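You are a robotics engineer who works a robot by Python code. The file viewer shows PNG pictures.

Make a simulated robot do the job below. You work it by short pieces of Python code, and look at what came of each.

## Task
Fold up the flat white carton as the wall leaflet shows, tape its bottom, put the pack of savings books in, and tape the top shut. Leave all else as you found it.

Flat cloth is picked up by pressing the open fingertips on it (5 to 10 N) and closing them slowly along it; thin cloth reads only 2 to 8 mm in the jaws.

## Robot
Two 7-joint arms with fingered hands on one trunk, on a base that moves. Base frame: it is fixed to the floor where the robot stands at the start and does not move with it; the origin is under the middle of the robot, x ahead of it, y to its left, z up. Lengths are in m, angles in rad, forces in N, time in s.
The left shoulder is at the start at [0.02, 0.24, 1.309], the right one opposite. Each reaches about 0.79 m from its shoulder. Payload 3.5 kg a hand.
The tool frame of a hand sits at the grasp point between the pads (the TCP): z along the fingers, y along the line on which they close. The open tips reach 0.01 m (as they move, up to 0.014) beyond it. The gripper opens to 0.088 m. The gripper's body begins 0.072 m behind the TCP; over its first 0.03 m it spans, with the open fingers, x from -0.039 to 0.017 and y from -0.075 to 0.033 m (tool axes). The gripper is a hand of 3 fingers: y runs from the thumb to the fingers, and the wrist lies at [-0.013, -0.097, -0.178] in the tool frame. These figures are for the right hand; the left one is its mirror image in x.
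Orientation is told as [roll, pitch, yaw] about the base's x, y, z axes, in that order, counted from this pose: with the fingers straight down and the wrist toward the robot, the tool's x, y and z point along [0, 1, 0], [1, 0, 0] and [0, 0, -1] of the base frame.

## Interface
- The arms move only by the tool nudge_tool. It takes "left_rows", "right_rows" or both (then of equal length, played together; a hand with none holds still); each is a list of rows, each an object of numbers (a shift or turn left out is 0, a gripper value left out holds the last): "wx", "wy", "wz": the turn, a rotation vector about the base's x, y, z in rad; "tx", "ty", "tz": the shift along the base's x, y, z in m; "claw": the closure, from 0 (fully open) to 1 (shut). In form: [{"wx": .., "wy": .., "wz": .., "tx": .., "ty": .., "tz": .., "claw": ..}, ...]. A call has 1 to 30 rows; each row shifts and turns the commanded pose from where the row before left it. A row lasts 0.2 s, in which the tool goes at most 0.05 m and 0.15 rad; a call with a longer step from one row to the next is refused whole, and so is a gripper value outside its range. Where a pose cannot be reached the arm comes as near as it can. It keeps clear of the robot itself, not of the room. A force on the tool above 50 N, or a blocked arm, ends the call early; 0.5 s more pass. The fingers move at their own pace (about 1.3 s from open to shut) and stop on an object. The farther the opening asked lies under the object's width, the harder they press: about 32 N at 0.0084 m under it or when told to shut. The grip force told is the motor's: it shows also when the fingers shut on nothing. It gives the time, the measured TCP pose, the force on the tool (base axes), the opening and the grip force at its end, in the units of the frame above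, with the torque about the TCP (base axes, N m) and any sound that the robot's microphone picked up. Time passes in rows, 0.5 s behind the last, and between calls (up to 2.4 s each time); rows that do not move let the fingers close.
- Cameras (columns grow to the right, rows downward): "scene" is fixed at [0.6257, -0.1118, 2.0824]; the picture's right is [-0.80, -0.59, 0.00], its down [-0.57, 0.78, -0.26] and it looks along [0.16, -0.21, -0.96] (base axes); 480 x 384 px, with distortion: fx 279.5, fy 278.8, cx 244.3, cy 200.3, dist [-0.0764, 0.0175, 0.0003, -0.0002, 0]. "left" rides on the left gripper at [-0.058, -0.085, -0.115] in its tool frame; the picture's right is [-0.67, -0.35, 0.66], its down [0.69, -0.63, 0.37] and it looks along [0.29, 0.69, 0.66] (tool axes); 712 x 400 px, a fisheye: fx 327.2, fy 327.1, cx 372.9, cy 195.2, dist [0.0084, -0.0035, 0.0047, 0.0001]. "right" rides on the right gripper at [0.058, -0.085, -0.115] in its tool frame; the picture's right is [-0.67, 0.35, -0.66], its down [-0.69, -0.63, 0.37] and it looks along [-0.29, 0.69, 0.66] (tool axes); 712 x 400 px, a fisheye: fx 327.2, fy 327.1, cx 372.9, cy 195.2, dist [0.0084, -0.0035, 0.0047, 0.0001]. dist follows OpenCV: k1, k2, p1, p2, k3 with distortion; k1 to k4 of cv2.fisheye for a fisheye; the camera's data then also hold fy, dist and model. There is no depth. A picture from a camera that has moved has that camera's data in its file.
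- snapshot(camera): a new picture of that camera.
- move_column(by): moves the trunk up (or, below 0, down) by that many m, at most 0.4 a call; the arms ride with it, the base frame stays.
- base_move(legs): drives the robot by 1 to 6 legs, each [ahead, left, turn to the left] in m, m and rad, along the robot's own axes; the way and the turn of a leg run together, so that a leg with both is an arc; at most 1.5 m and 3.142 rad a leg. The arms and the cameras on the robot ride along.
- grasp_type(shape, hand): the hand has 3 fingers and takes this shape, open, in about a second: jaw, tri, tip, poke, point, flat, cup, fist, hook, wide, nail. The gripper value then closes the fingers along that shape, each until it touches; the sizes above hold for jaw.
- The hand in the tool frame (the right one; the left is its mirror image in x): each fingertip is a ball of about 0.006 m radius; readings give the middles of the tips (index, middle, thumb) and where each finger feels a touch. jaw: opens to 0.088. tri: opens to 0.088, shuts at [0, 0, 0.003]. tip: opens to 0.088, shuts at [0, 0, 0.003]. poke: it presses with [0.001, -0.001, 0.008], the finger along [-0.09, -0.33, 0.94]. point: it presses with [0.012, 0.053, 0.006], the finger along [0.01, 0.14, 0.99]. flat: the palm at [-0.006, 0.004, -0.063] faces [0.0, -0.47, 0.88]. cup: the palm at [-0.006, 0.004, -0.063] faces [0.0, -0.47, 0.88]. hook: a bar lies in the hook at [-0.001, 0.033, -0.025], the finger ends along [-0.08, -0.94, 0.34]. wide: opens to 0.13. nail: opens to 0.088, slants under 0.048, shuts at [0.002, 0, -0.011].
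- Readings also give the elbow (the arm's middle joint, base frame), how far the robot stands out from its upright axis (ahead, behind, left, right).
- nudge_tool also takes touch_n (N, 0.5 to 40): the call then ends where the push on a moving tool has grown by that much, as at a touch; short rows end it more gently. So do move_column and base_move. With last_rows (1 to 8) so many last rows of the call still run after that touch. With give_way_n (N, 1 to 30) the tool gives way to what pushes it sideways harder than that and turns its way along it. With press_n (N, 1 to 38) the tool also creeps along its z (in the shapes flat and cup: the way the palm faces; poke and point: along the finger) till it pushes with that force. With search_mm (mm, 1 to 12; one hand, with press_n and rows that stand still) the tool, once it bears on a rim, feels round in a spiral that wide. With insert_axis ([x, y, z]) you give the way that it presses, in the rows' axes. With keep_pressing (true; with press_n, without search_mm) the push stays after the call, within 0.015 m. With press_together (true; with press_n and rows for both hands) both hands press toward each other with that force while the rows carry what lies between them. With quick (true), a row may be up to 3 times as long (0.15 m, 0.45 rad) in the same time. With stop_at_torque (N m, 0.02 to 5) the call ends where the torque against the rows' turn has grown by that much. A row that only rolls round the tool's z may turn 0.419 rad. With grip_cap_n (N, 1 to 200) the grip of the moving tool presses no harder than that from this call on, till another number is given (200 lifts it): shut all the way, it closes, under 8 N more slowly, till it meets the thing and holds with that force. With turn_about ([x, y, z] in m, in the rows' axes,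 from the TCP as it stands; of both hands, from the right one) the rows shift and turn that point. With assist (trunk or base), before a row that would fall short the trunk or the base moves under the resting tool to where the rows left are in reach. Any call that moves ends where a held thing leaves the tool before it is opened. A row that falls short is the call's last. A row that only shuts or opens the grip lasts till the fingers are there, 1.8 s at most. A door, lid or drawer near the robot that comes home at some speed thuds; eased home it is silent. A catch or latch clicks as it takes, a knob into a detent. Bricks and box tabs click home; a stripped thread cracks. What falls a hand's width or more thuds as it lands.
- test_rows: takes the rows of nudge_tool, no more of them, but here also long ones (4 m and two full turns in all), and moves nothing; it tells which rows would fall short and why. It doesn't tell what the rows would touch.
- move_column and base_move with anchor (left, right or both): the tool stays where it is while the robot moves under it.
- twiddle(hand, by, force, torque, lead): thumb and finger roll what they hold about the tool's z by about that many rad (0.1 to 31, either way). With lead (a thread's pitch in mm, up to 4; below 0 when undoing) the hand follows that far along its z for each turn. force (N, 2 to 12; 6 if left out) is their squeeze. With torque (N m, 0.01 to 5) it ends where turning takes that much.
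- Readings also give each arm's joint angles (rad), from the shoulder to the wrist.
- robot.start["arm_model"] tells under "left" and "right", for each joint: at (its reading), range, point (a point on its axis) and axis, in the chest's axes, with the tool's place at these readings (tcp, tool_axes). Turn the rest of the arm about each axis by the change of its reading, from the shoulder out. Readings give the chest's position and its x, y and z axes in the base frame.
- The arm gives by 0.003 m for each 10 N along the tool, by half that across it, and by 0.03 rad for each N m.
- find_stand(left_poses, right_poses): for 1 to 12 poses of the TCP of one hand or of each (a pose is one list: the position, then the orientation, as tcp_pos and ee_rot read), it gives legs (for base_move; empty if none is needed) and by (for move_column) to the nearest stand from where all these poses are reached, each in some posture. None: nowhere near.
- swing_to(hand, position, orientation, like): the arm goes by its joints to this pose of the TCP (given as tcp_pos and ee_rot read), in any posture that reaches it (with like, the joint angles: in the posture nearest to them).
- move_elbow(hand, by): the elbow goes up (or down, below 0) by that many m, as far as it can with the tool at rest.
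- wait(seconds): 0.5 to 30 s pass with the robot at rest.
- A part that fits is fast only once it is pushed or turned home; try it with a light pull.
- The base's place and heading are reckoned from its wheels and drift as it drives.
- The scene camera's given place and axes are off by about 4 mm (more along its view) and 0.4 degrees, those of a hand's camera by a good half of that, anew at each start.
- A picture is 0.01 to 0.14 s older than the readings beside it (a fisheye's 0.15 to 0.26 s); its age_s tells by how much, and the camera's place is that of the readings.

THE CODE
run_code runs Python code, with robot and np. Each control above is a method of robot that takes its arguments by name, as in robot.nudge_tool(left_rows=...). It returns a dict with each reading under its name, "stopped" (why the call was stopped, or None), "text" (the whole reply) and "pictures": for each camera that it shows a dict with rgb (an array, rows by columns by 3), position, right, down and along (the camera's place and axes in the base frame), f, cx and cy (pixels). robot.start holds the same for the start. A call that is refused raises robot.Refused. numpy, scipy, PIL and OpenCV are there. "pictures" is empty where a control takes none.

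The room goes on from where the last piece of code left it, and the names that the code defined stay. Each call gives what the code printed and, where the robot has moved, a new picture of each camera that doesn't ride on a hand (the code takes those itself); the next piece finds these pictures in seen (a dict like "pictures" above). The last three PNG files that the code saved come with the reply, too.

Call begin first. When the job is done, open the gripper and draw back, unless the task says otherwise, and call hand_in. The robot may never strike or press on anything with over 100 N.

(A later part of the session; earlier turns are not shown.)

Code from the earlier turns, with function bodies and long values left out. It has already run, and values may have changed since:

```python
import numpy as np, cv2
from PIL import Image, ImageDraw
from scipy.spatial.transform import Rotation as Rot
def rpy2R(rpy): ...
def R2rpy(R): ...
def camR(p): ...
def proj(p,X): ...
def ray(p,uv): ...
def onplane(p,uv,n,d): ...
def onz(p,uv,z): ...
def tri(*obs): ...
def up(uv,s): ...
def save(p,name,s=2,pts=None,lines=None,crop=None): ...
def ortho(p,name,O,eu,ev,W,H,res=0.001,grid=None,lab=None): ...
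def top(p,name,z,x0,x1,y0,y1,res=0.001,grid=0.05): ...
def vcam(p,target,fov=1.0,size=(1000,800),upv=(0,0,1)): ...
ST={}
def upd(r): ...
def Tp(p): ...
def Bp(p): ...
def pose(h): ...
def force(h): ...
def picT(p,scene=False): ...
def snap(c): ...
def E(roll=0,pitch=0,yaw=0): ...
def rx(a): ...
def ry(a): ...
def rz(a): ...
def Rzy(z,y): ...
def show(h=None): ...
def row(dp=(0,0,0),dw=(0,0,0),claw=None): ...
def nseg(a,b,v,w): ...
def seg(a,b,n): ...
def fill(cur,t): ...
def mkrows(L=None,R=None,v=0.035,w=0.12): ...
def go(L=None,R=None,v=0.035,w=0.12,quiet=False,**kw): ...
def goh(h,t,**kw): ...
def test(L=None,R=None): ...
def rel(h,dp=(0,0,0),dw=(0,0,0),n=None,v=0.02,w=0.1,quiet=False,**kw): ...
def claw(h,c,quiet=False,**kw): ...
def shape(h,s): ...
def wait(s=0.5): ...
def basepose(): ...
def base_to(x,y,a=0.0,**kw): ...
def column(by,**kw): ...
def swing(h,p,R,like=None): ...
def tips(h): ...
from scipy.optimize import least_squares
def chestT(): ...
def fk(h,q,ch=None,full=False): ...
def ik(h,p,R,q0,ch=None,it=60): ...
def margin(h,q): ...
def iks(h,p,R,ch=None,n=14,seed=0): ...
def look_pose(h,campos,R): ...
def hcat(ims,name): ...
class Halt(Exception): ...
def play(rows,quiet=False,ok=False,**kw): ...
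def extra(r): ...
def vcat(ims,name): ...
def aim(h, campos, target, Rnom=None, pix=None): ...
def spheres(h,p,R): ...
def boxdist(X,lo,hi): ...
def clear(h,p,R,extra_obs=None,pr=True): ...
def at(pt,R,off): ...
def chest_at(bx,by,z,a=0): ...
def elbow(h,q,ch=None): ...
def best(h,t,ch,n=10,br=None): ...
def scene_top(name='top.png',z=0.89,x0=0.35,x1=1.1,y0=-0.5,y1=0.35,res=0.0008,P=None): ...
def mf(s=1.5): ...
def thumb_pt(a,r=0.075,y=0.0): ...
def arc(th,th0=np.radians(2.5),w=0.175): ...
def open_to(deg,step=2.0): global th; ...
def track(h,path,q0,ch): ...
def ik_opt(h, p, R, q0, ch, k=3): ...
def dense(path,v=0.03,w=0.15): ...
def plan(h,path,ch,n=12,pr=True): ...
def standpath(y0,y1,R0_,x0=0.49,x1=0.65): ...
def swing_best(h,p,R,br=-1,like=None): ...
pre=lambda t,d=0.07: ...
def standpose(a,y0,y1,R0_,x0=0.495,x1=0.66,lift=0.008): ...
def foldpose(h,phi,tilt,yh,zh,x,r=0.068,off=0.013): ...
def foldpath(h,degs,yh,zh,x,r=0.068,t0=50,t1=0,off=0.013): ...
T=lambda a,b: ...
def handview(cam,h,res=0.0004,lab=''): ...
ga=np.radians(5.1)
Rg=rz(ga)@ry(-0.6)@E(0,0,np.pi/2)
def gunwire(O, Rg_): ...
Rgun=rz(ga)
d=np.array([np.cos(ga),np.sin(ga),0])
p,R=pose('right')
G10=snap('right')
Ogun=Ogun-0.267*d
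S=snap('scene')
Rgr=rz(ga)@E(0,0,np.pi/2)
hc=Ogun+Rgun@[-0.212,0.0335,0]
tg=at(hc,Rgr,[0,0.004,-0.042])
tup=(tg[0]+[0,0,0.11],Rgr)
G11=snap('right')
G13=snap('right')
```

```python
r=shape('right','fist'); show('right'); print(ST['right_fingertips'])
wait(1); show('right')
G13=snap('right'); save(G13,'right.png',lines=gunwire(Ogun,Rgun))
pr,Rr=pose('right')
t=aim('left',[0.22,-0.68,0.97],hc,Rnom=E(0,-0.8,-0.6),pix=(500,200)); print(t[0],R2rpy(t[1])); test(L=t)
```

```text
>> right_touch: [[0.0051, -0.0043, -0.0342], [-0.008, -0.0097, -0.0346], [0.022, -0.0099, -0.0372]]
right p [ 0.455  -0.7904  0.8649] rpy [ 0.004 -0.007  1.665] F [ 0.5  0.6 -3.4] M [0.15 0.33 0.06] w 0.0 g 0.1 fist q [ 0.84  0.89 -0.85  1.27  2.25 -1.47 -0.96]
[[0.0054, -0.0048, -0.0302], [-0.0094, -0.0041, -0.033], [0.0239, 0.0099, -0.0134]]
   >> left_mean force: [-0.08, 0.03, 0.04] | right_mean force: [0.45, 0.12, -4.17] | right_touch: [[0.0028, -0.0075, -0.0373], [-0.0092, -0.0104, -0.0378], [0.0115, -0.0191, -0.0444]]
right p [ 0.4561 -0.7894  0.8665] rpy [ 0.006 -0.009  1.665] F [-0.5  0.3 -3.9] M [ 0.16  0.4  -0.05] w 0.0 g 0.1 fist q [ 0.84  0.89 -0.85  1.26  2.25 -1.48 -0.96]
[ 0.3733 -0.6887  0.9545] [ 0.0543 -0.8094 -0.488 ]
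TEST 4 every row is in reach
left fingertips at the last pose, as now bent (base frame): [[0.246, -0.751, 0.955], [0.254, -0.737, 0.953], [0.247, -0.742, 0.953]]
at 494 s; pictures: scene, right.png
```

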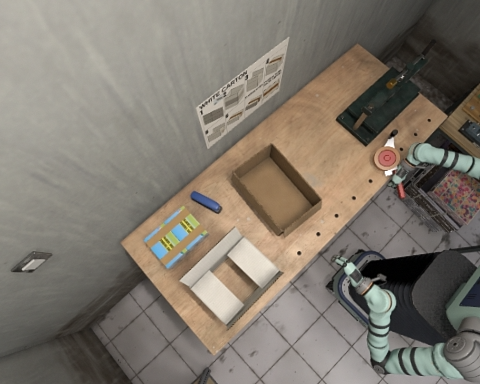

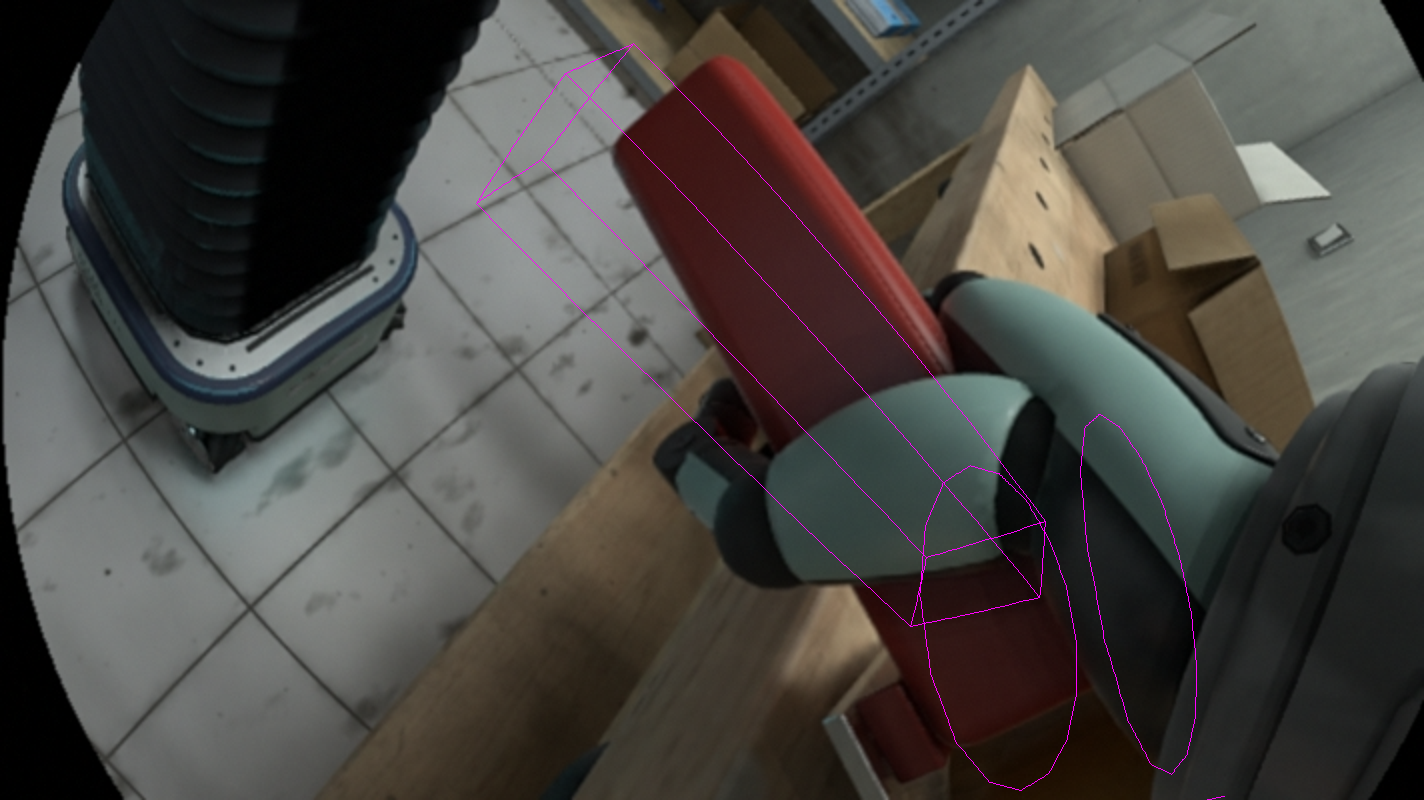

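```python
S=snap('scene'); save(S,'v1.png',7,crop=(340,100,450,210))
t=aim('left',[0.30,-0.52,1.05],[0.53,-0.82,0.93],Rnom=E(0,-0.6,-0.6),pix=(500,200)); print(t[0],R2rpy(t[1])); clear('left',*t); test(L=t)
go(L=t); Q=snap('left'); save(Q,'left.png'); print(mf(2))
```

```text
[ 0.4296 -0.5965  1.0157] [-0.1586 -0.7331 -0.7962]
clear left [(0.179, 'table', 'thumbbase'), (0.212, 'brown', 'palm2'), (0.326, 'green', 'knuckle')]
TEST 3 every row is in reach
left fingertips at the last pose, as now bent (base frame): [[0.315, -0.669, 1.016], [0.327, -0.661, 1.013], [0.318, -0.662, 1.014]]
   >> right_touch: [[0.0032, -0.0103, -0.0368], [-0.008, -0.0107, -0.0362], [0.0129, -0.019, -0.0443]]
left p [ 0.4318 -0.5936  1.0141] rpy [-0.158 -0.732 -0.8  ] F [ 0.4  0.5 -0.1] M [-0.03 -0.02  0.01] w 0.0001 g 7.8 jaw q [ 0.56  0.49 -0.68  2.    0.71 -0.68  0.5 ]
(array([ 0.0528,  0.1011, -0.02  ]), array([ 0.0742,  0.0948, -4.3   ]))
at 500 s; pictures: scene, v1.png, left.png
```

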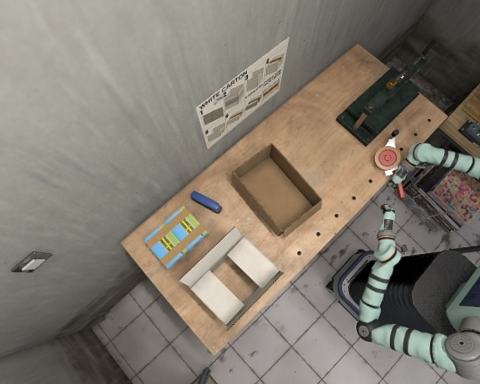

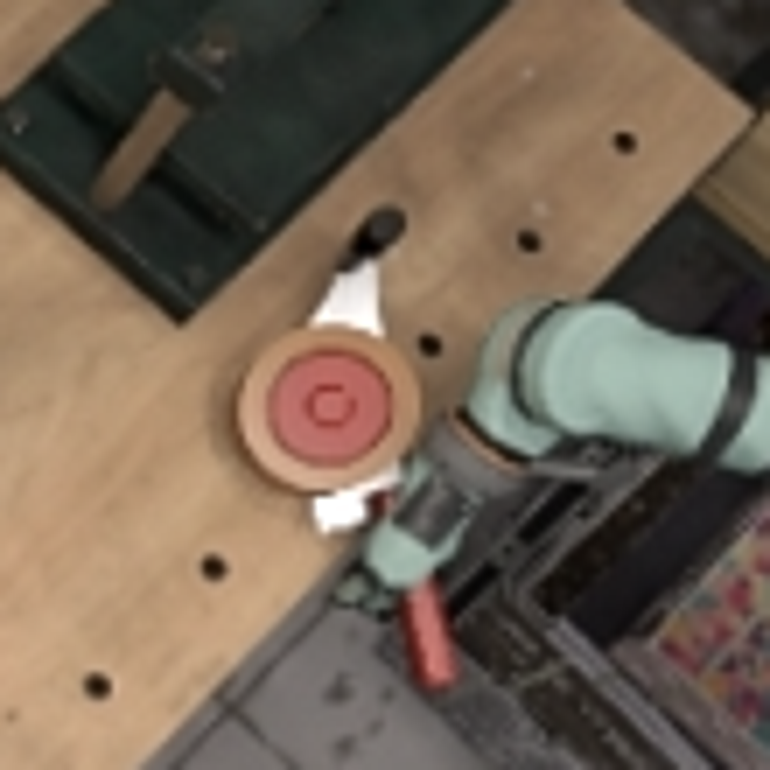

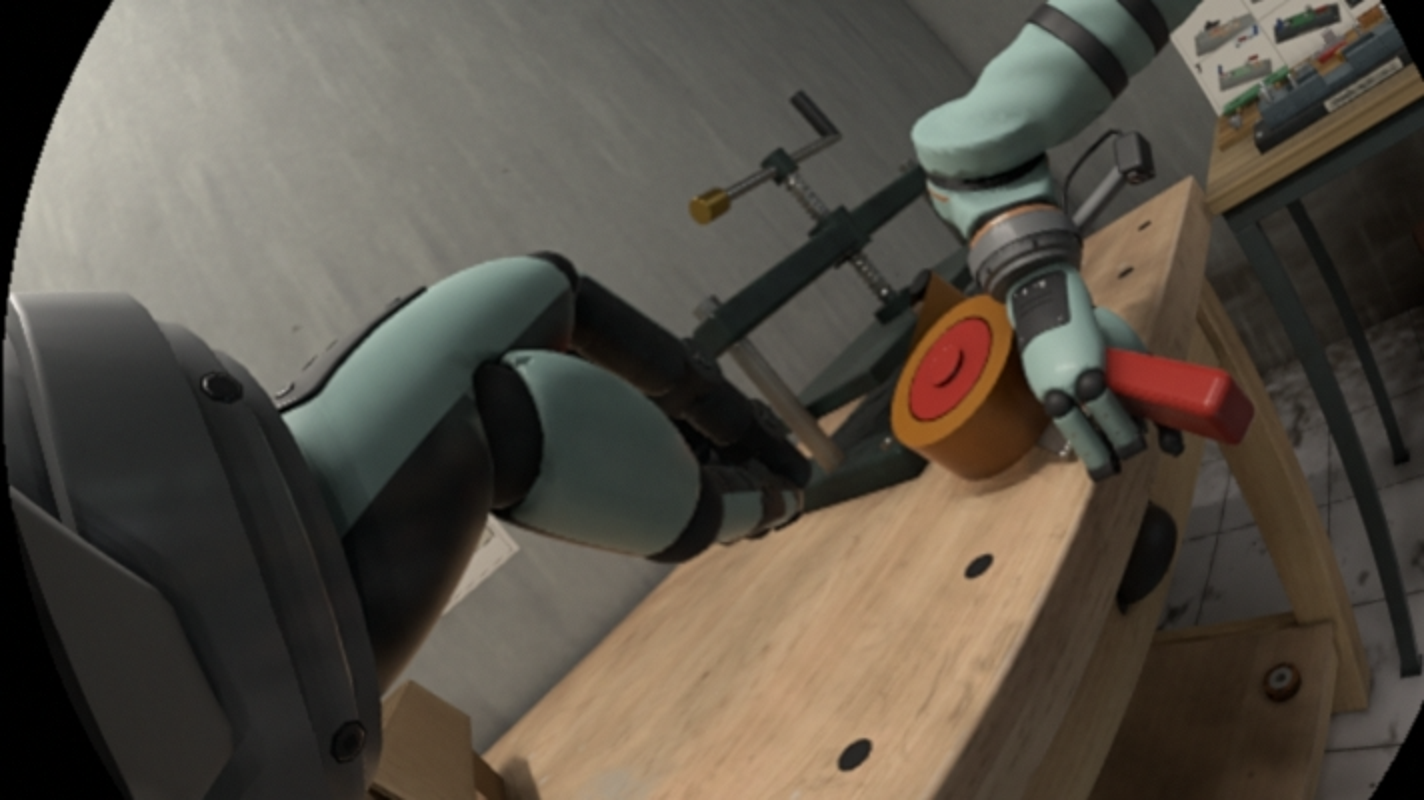

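```python
K0=snap('right')
rel('right',[0.02,0.03,0.07],v=0.01); print(mf(1),ST['right_moment'])
K1=snap('right'); Q=snap('left'); save(Q,'left.png')
def redmask(P):
    a=P['rgb'].astype(float); return (a[...,0]>1.9*a[...,1])&(a[...,0]>1.9*a[...,2])&(a[...,0]>25)
def cmpimg(Ps,name):
    im=Ps[-1]['rgb'].copy(); cols=[(0,255,0),(0,200,255),(255,255,0),(255,0,255)]
    im=cv2.resize(im,None,fx=2,fy=2,interpolation=cv2.INTER_CUBIC)
    for P_,c in zip(Ps,cols):
        m=cv2.resize(redmask(P_).astype(np.uint8)*255,None,fx=2,fy=2,interpolation=cv2.INTER_LINEAR)>127
        cs,_=cv2.findContours(m.astype(np.uint8),cv2.RETR_EXTERNAL,cv2.CHAIN_APPROX_NONE)
        cv2.drawContours(im,[k for k in cs if len(k)>150],-1,c,1)
    Image.fromarray(im).save(name)
cmpimg([G13,K0,K1],'right.png')
```

```text
>> right_touch: [[0.0026, -0.0103, -0.0368], [-0.0084, -0.0104, -0.0362], [0.0114, -0.0197, -0.0461]]
right p [ 0.4769 -0.7587  0.938 ] rpy [ 0.006 -0.009  1.665] F [-0.5  0.1 -3.9] M [ 0.15  0.3  -0.02] w 0.0 g 0.0 fist q [ 1.    0.91 -0.88  1.32  2.33 -1.53 -0.8 ]
(array([-0.0456, -0.364 , -0.15  ]), array([ 0.1583,  0.0796, -3.86  ])) [0.22, 0.33, -0.01]
at 503 s; pictures: scene, left.png, right.png
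```

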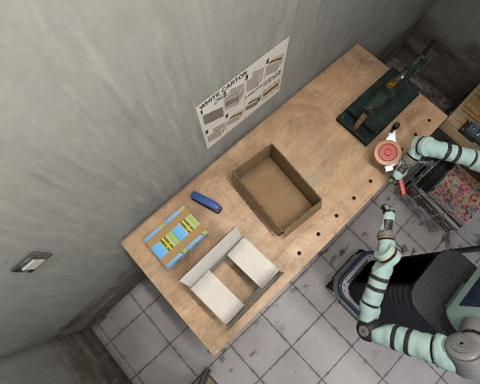

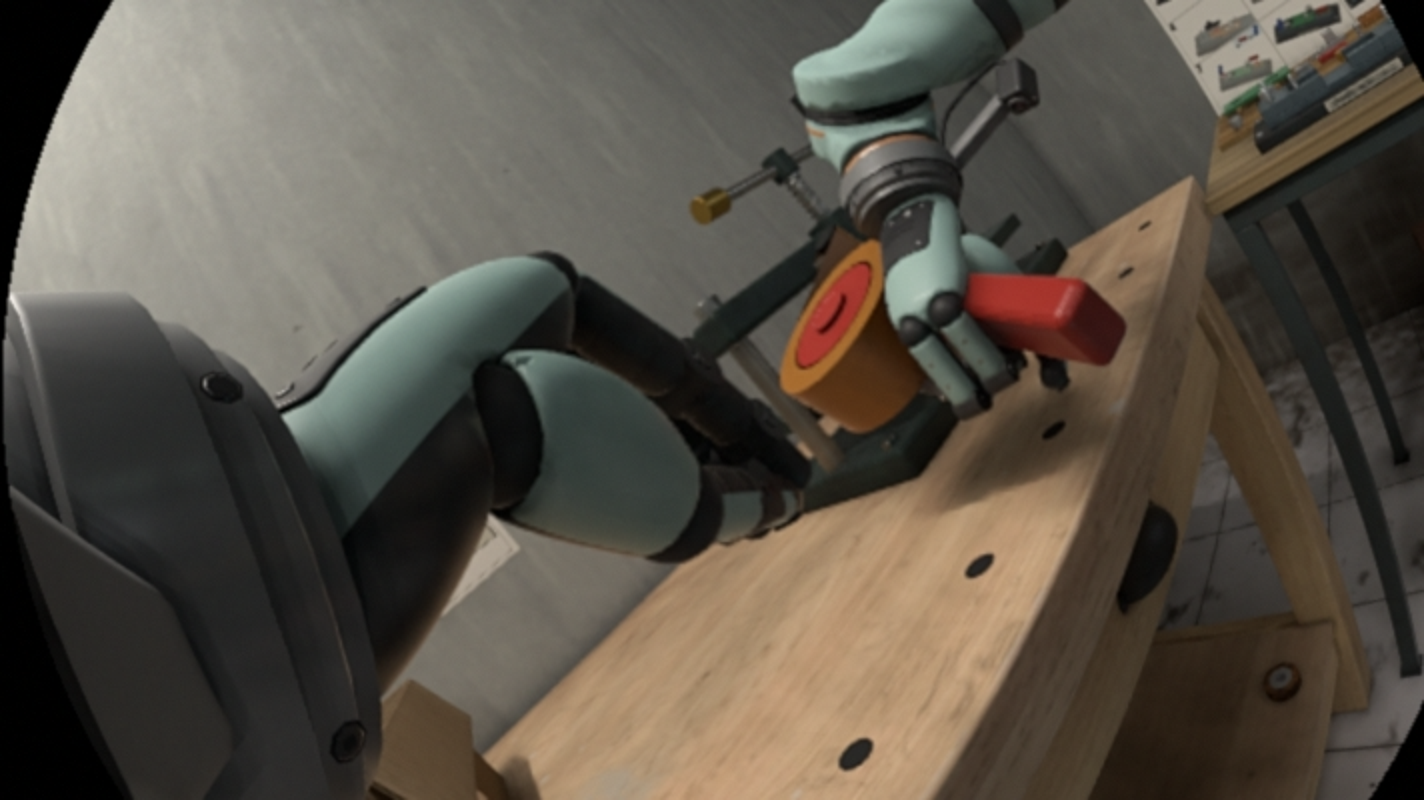

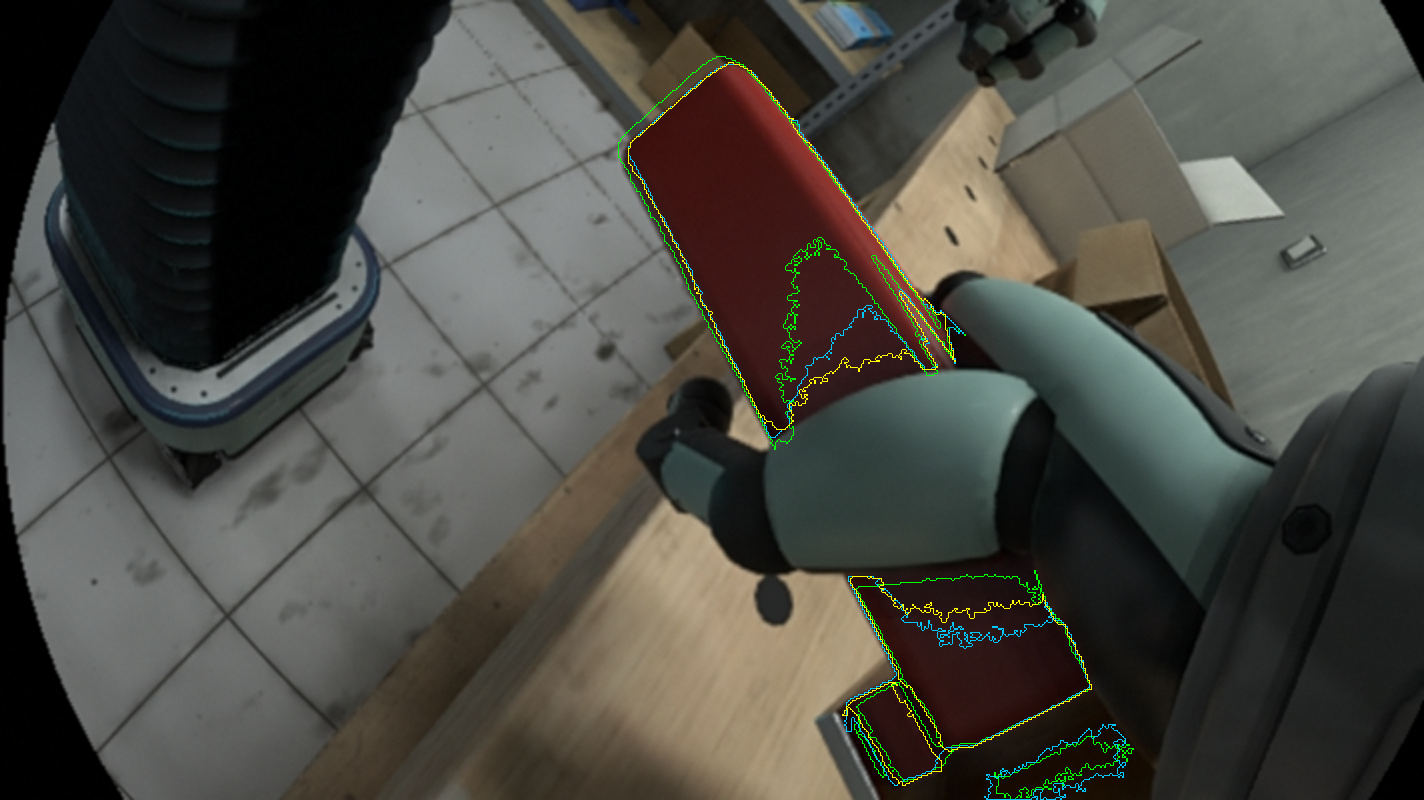

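```python
def intool(P,h='right'):
    p,R=pose(h); q=dict(P); q['position']=R.T@(P['position']-p)
    for k in('right','down','along'): q[k]=R.T@P[k]
    return q
rel('right',[0.02,0.06,0.03],v=0.015,quiet=True)
pr,Rr=pose('right'); c=pr+[0.08,-0.04,0.06]
t=aim('left',[0.50,-0.48,1.22],c,Rnom=E(0,-0.3,-1.0),pix=(520,200)); print(t[0],R2rpy(t[1])); clear('left',*t); test(L=t)
go(L=t,quiet=True); Q=snap('left'); V1=vcam(Q,c,fov=1.1); save(V1,'v1.png',1); V1t=intool(V1); show()
```

```text
[ 0.5955 -0.5765  1.1466] [-0.1528 -0.4494 -1.088 ]
clear left [(0.176, 'brown', 'thumbbase'), (0.259, 'green', 'knuckle'), (0.297, 'table', 'thumbbase')]
TEST 2 every row is in reach
left fingertips at the last pose, as now bent (base frame): [[0.477, -0.681, 1.149], [0.491, -0.675, 1.146], [0.483, -0.674, 1.148]]
left p [ 0.5956 -0.5774  1.1487] rpy [-0.156 -0.447 -1.089] F [-0.9 -0.3 -0.3] M [0.01 0.   0.03] w 0.0001 g 8.0 jaw q [ 1.4   0.51 -0.77  1.    2.12 -1.09 -0.26]
right p [ 0.4975 -0.7014  0.964 ] rpy [ 0.006 -0.009  1.666] F [ 0.6  0.3 -4.2] M [0.14 0.32 0.02] w 0.0 g 0.1 fist q [ 1.12  0.79 -0.92  1.26  2.3  -1.54 -0.68]
at 506 s; pictures: scene, v1.png
```

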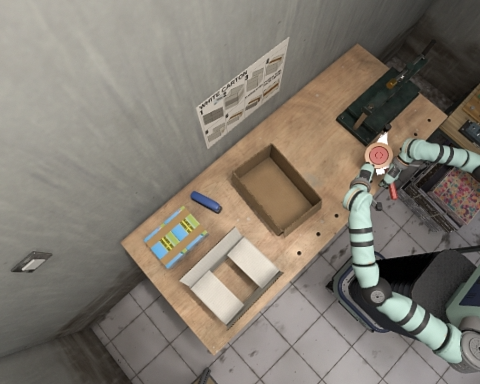

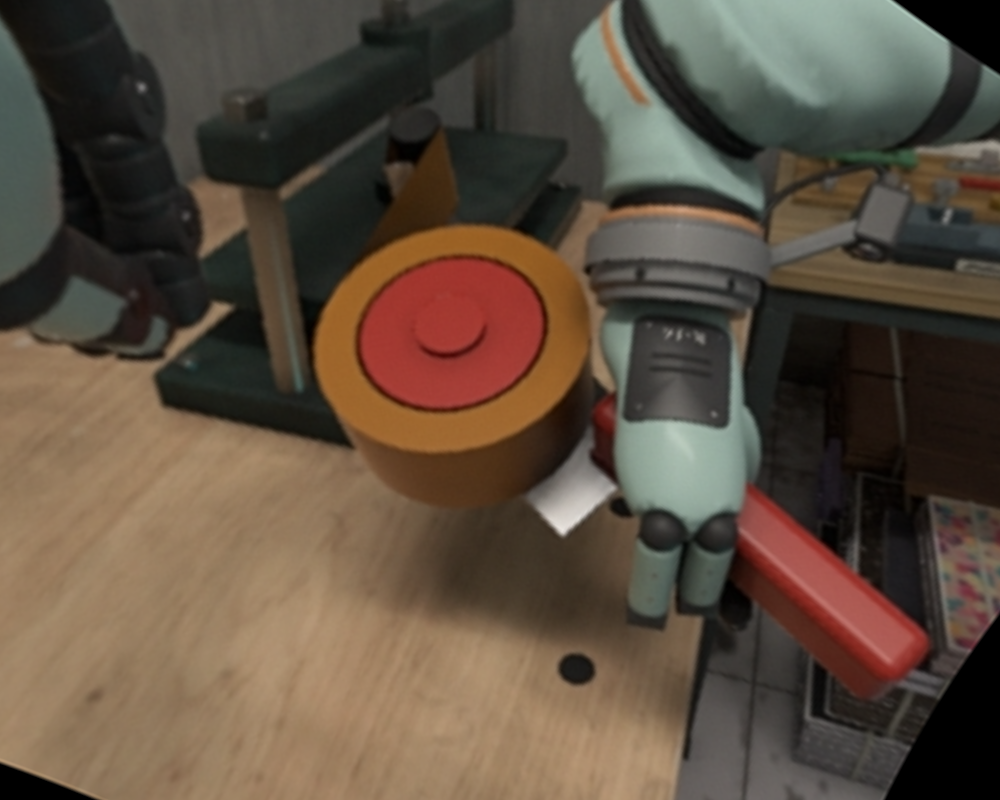

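```python
GP=dict(roller=(0,0,0.027),hub=(-0.1057,0.0605,0.030),plate=(-0.179,0.073,-0.030),butt=(-0.295,0.0335,0.016))
def circ(a0,b0,c,r,n=120):
    t=np.linspace(0,2*np.pi,n); return np.stack([a0+r*np.cos(t),b0+r*np.sin(t),0*t+c],1)
def line(p,q,n=60): return np.linspace(p,q,n)
ROLLTOP=circ(-0.1057,0.0605,0.024,0.055); ROLLBOT=circ(-0.1057,0.0605,-0.024,0.055)
def fitpose(obs,O0,R0_):
    def res(x):
        O=O0+x[:3]; R=Rot.from_rotvec(x[3:]).as_matrix()@R0_; out=[]
        for P_,m,uv in obs:
            m=np.array(m,float); U=proj(P_,O+np.atleast_2d(m)@R.T); s=327/P_['f']
            if m.ndim==1: out+=list((U[0]-uv)*s)
            else:
                A=U[:-1]; B=U[1:]-A; t=np.clip(((uv-A)*B).sum(1)/np.maximum((B*B).sum(1),1e-9),0,1)
                D=A+t[:,None]*B-uv; i=np.argmin((D*D).sum(1)); out.append((D[i,0]*B[i,1]-D[i,1]*B[i,0])/np.linalg.norm(B[i])*s)
        return np.array(out)
    r=least_squares(res,np.zeros(6),x_scale=[.01]*3+[.1]*3); x=r.x
    print('res',np.round(r.fun,1))
    return O0+x[:3],Rot.from_rotvec(x[3:]).as_matrix()@R0_
obs=[(V1t,GP['roller'],(415,125)),(V1t,GP['hub'],(450,322)),(V1t,GP['plate'],(563,535)),(V1t,GP['butt'],(912,660))]
obs+=[(V1t,ROLLTOP,np.array(u)) for u in[(315,350),(465,225),(591,322),(440,452),(350,275),(555,405)]]+[(V1t,ROLLBOT,np.array((460,505)))]
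Rin=np.array([[-1,0,0],[0,1,0],[0,0,-1]],float); Oin=np.array([-0.21,-0.03,-0.04])
Oin,Rin=fitpose(obs,Oin,Rin); print(Oin); print(Rin)
save(V1t,'v1.png',1,lines=gunwire(Oin,Rin))
K2=intool(snap('right')); save(K2,'right.png',lines=gunwire(Oin,Rin))
```

```text
res [ 0.7 -0.4 -0.7 -0.8 -0.5 -0.9 -0.2 -0.5 -0.1  0.2 -0.6 -0.6  0.1 -0.2 -1.8]
[-0.1343 -0.1621 -0.1139]
[[-0.7586 -0.6489 -0.0595]
 [-0.6149  0.6827  0.3946]
 [-0.2155  0.3359 -0.9169]]
at 506 s; pictures: v1.png, right.png
```

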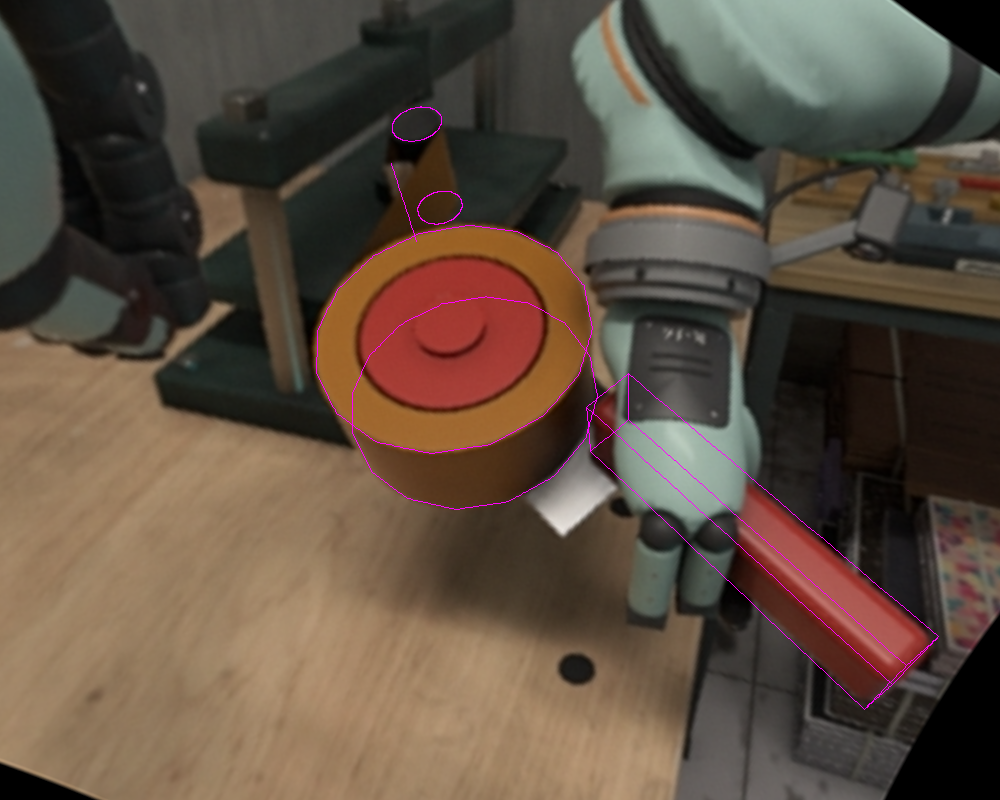

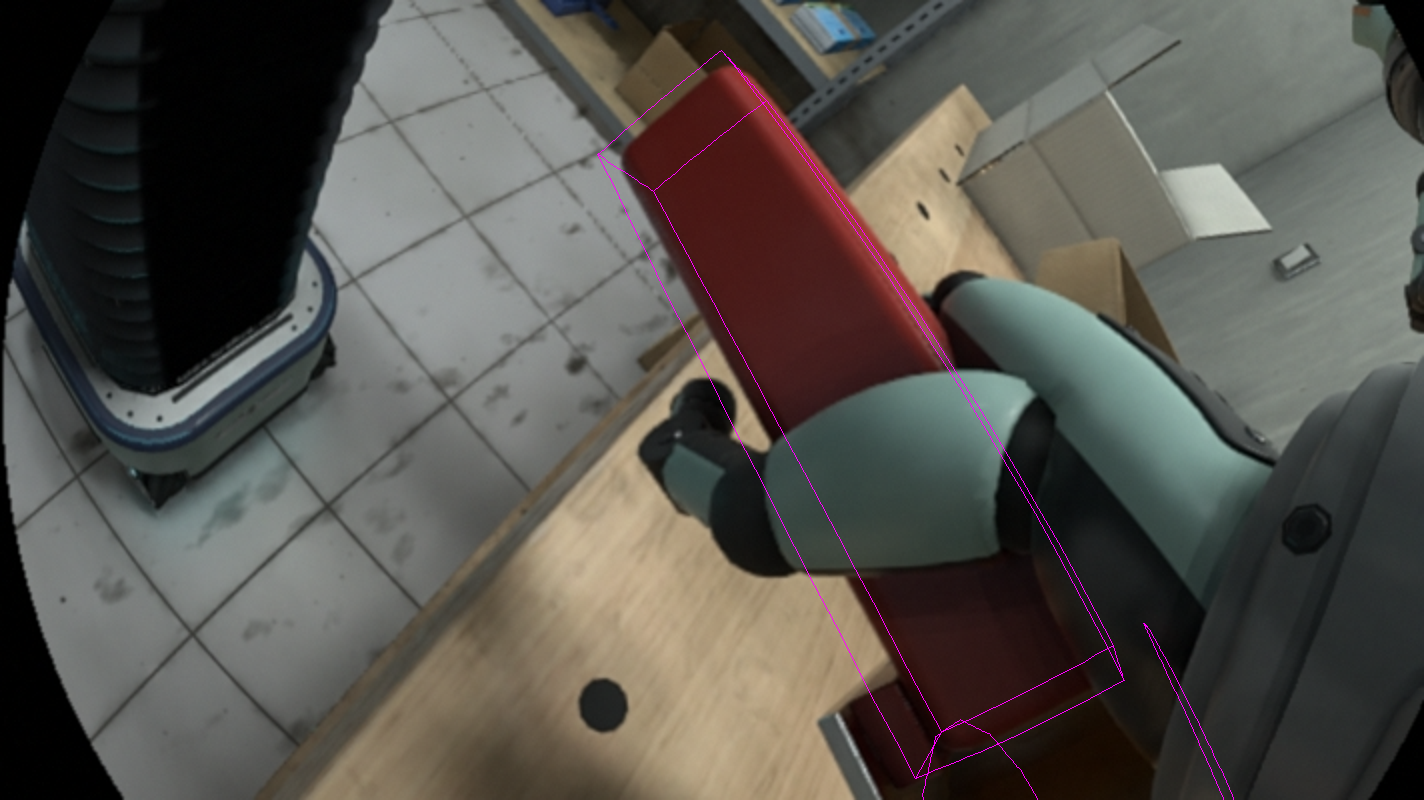

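```python
GR=(Oin.copy(),Rin.copy())
def gun2hand(O,Rw_,G): 
    R=Rw_@G[1].T; return (np.array(O,float)-R@G[0],R)
def gunpose(h,G):
    p,R=pose(h); return p+R@G[0],R@G[1]
go(L=([0.42,-0.33,1.12],E(0,-0.7,-0.3)),quiet=True)
Rpk=rz(-0.35); Opk=np.array([0.508,-0.60,0.910])-Rpk@[-0.1653,0.0335,0]; print(Opk, Opk+Rpk@[-0.1057,0.0605,0])
tpk=gun2hand(Opk,Rpk,GR); print(tpk[0],R2rpy(tpk[1])); clear('right',*tpk)
print('tips',tpk[0]+np.array(ST['right_fingertips']+[[0.005,0.05,0],[-0.009,0.05,0],[0,-0.05,0],[-0.01,0.025,-0.025]])@tpk[1].T)
tpk_up=(tpk[0]+[0,0,0.04],tpk[1])
test(R=[tpk_up,tpk]); 
go(R=tpk_up,v=0.02,w=0.08)
t=aim('left',[0.36,-0.36,0.96],[0.56,-0.6,0.92],Rnom=E(0,-0.7,-0.7),pix=(500,200)); clear('left',*t); test(L=t)
go(L=t,quiet=True); Q=snap('left'); V=vcam(Q,[0.54,-0.6,0.94],fov=1.1); save(V,'v1.png',1,lines=gunwire(*gunpose('right',GR)))
```

```text
[ 0.6518 -0.6881  0.91  ] [ 0.5732 -0.5951  0.91  ]
[ 0.4606 -0.5526  0.8616] [-0.0648 -0.4057  1.954 ]
clear right [(0.022, 'table', 'thumbbase'), (0.119, 'green', 'wrist'), (0.154, 'brown', 'flange')]
tips [[ 0.4648 -0.5783  0.8896]
 [ 0.4731 -0.5699  0.8923]
 [ 0.4367 -0.5589  0.8748]
 [ 0.4387 -0.5118  0.881 ]
 [ 0.4518 -0.5069  0.8818]
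 [ 0.4778 -0.5952  0.8418]
 [ 0.4635 -0.5376  0.895 ]]
TEST 3 every row is in reach
right fingertips at the last pose, as now bent (base frame): [[0.352, -0.654, 0.891], [0.363, -0.648, 0.894], [0.328, -0.63, 0.877]]
   >> right_touch: [[0.0042, -0.0105, -0.0372], [-0.0081, -0.0098, -0.0379], [0.0118, -0.0203, -0.0471]]
right p [ 0.4596 -0.5537  0.9027] rpy [-0.059 -0.408  1.949] F [ 0.4 -0.2 -4.4] M [0.14 0.41 0.  ] w 0.0 g 0.0 fist q [ 1.    0.38 -0.79  0.94  2.42 -1.56 -1.12]
clear left [(0.088, 'table', 'thumbbase'), (0.133, 'brown', 'knuckle'), (0.434, 'green', 'knuckle')]
TEST 2 every row is in reach
left fingertips at the last pose, as now bent (base frame): [[0.406, -0.527, 0.958], [0.418, -0.518, 0.955], [0.409, -0.519, 0.955]]
at 514 s; pictures: scene, v1.png
```

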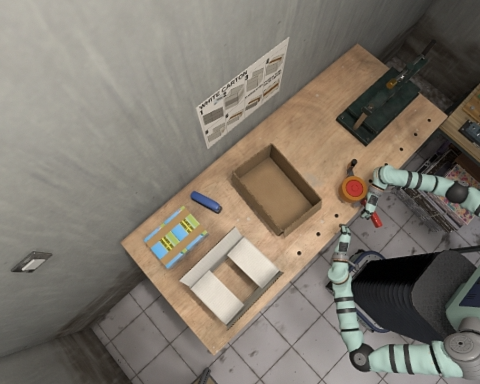

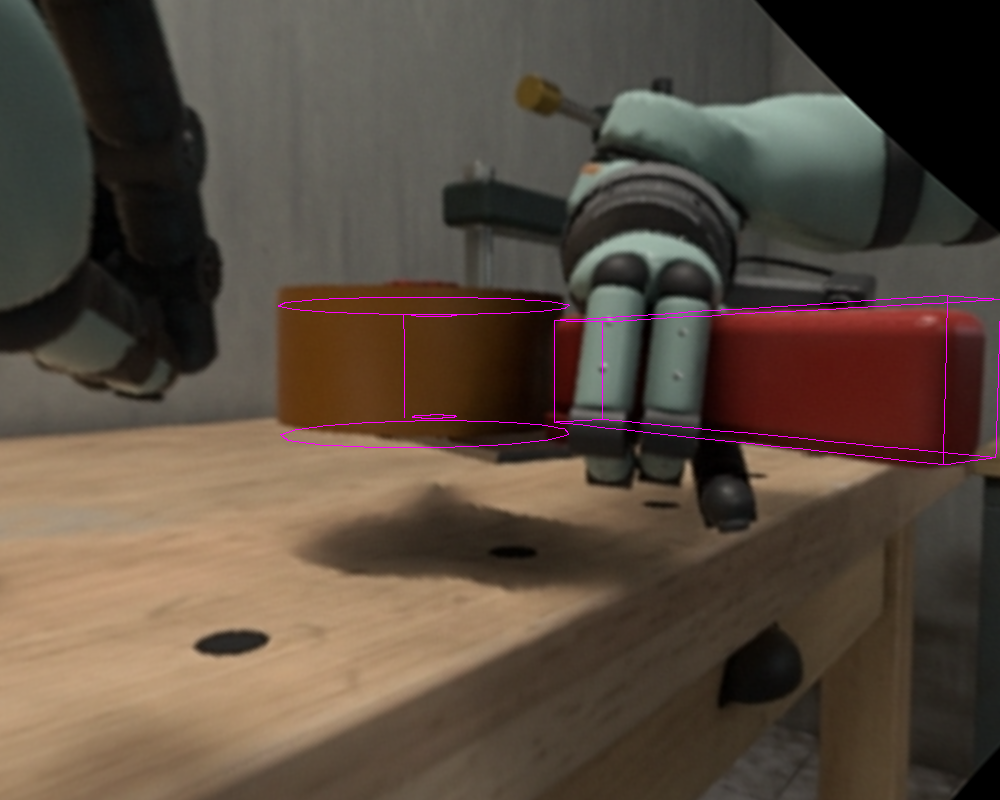

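```python
O,Rw_=gunpose('right',GR); c=O+Rw_@[-0.2,0.0335,0]
dR=Rot.from_rotvec(0.045*Rw_[:,1]).as_matrix(); p,R=pose('right')
go(R=(c+dR@(p-c),dR@R),quiet=True)
rel('right',[0,0,-0.025],v=0.005,quiet=True)
for i in range(12):
    rel('right',[0,0,-0.002],n=1,quiet=True); F=mf(0.6)[1]; print(pose('right')[0][2],F,ST['right_moment'])
    if F[2]>-1.2: break
Q=snap('left'); V=vcam(Q,[0.54,-0.6,0.92],fov=1.1); save(V,'v1.png',1)
```

```text
0.8768 [-0.1163  0.0805 -4.1   ] [0.22, 0.36, 0.01]
0.8745 [ 0.0653 -0.3032 -4.04  ] [0.26, 0.32, 0.01]
0.8729 [ 0.2361 -0.0688 -3.88  ] [0.24, 0.32, -0.03]
0.869 [ 0.0322 -0.0653 -4.33  ] [0.24, 0.41, -0.02]
0.8684 [-0.1163 -0.0313 -4.21  ] [0.29, 0.36, 0.01]
0.8671 [-0.2495 -0.0251 -4.42  ] [0.24, 0.39, 0.0]
0.8646 [-0.0215  0.3417 -3.53  ] [0.2, 0.33, 0.02]
0.8621 [-0.008  -0.1234 -3.34  ] [0.07, 0.25, -0.02]
0.861 [0.5034 0.8641 1.65  ] [-0.03, 0.2, 0.04]
at 526 s; pictures: scene, v1.png
```

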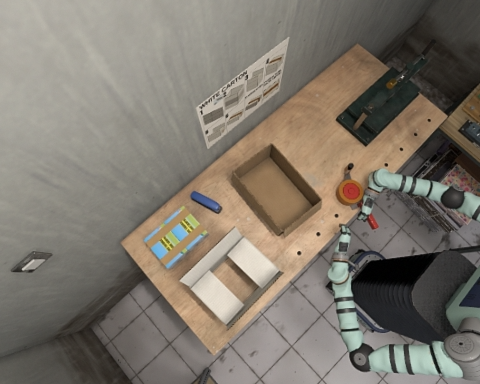

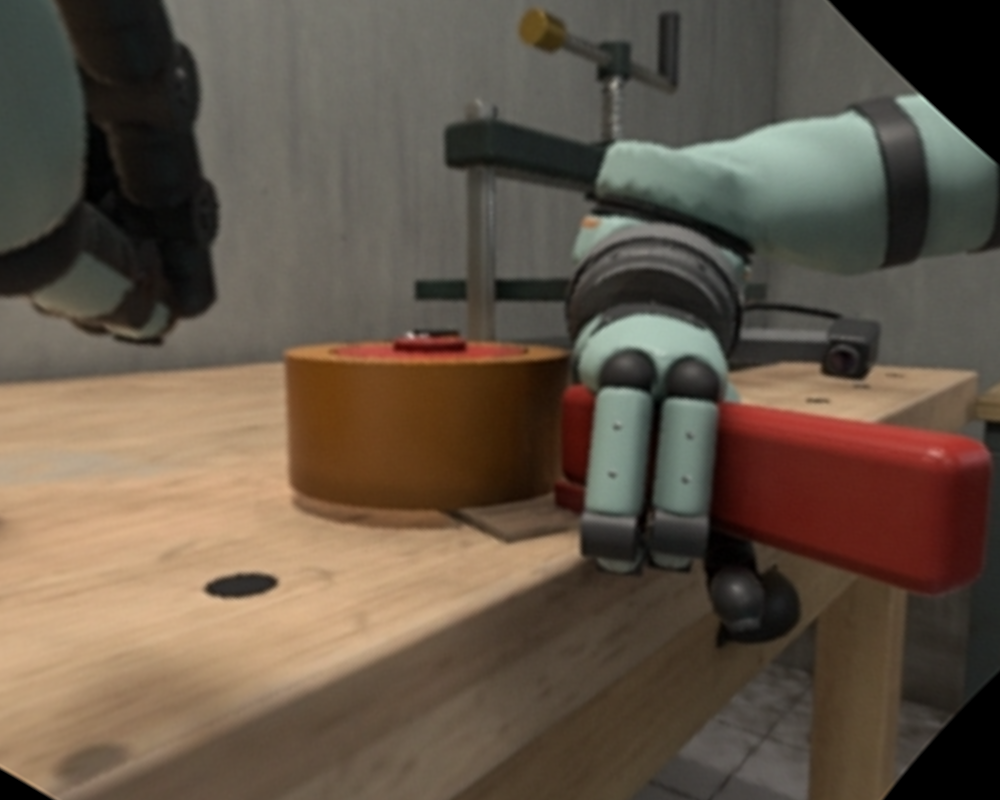

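```python
rel('right',[0,0,0.0008],n=1,quiet=True)
shape('right','jaw'); wait(1); show('right'); print(ST['right_fingertips'])
Q=snap('left'); V=vcam(Q,[0.54,-0.6,0.92],fov=1.1); save(V,'v1.png',1)
K=snap('right'); save(K,'right.png')
```

```text
>> right_touch: [-, -, [-0.0015, -0.0266, -0.0424]]
   >> left_mean force: [0.09, -0.04, 0.11] | right_mean force: [-1.03, -0.03, 4.78] | right_touch: [-, -, [-0.001, -0.0262, -0.0434]]
right p [ 0.4583 -0.5543  0.8639] rpy [-0.036 -0.426  1.935] F [-1.2 -1.3  4.8] M [-0.06  0.02 -0.04] w 0.0846 g 0.1 jaw q [ 0.99  0.3  -0.78  0.76  2.43 -1.6  -1.23]
[[0.0049, 0.046, 0.0035], [-0.0088, 0.0499, 0.0027], [-0.0008, -0.051, 0.0022]]
at 529 s; pictures: scene, v1.png, right.png
```

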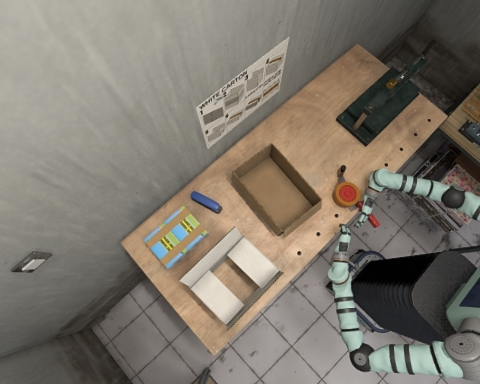

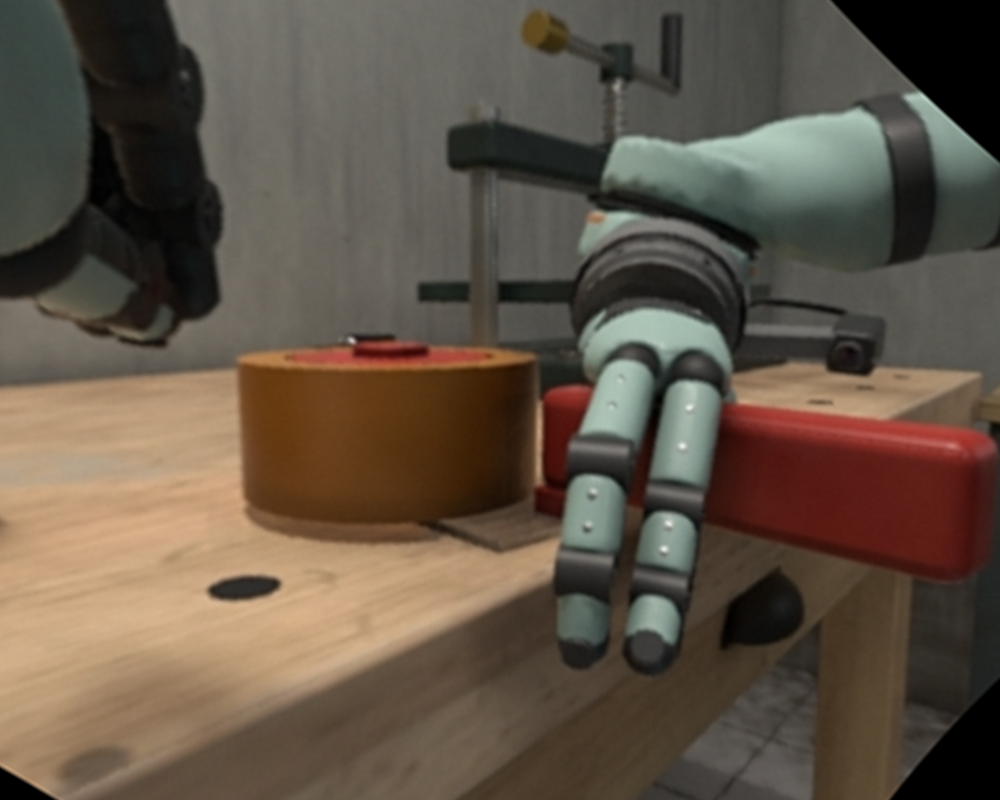

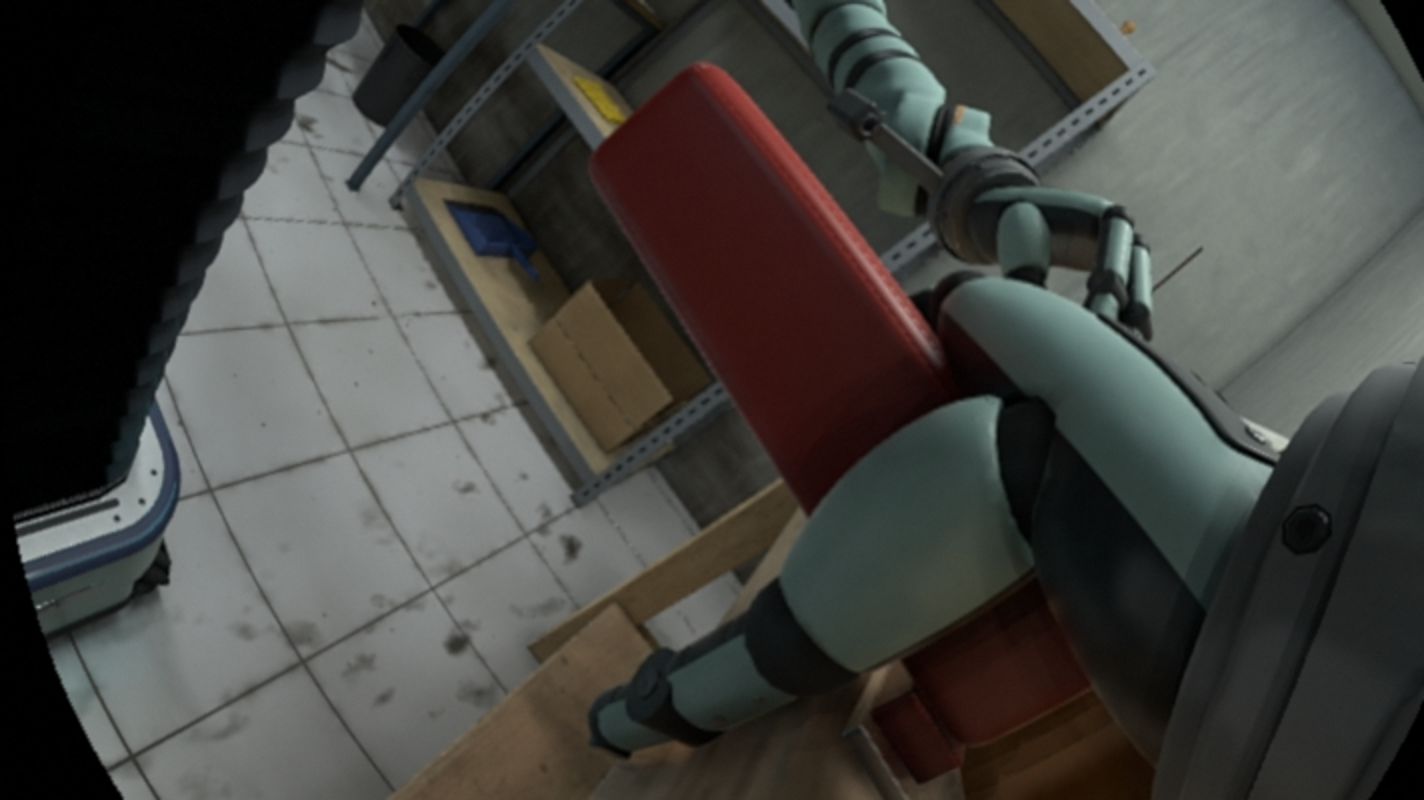

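```python
p,R=pose('right'); go(R=(p-R[:,2]*0.03+[-0.004,0,0],None),v=0.006)
go(R=(pose('right')[0]-R[:,2]*0.05+[0,0,0.06],None),v=0.02,quiet=True)
go(R=([0.45,-0.80,1.10],E(0,-0.5,0.9)),quiet=True)
t=aim('left',[0.40,-0.50,1.13],[0.53,-0.6,0.92],Rnom=E(0,-0.1,0),pix=(540,230)); print(t[0],R2rpy(t[1])); clear('left',*t); test(L=t)
go(L=t,quiet=True); Q=snap('left'); top(Q,'v1.png',0.926,0.35,0.72,-0.75,-0.45,res=0.0004,grid=0.02)
```

```text
right p [ 0.4568 -0.566   0.8901] rpy [-0.034 -0.427  1.937] F [ 0.5 -0.5  0.5] M [ 0.   -0.01  0.  ] w 0.0866 g 0.0 jaw q [ 1.    0.39 -0.82  0.9   2.48 -1.58 -1.16]
[ 0.5095 -0.4965  1.0213] [-0.334  -0.1955 -0.1249]
clear left [(0.11, 'brown', 'knuckle'), (0.181, 'table', 'thumbbase'), (0.346, 'green', 'knuckle')]
TEST 3 every row is in reach
left fingertips at the last pose, as now bent (base frame): [[0.412, -0.587, 1.021], [0.415, -0.572, 1.016], [0.41, -0.578, 1.02]]
at 538 s; pictures: scene, v1.png
```

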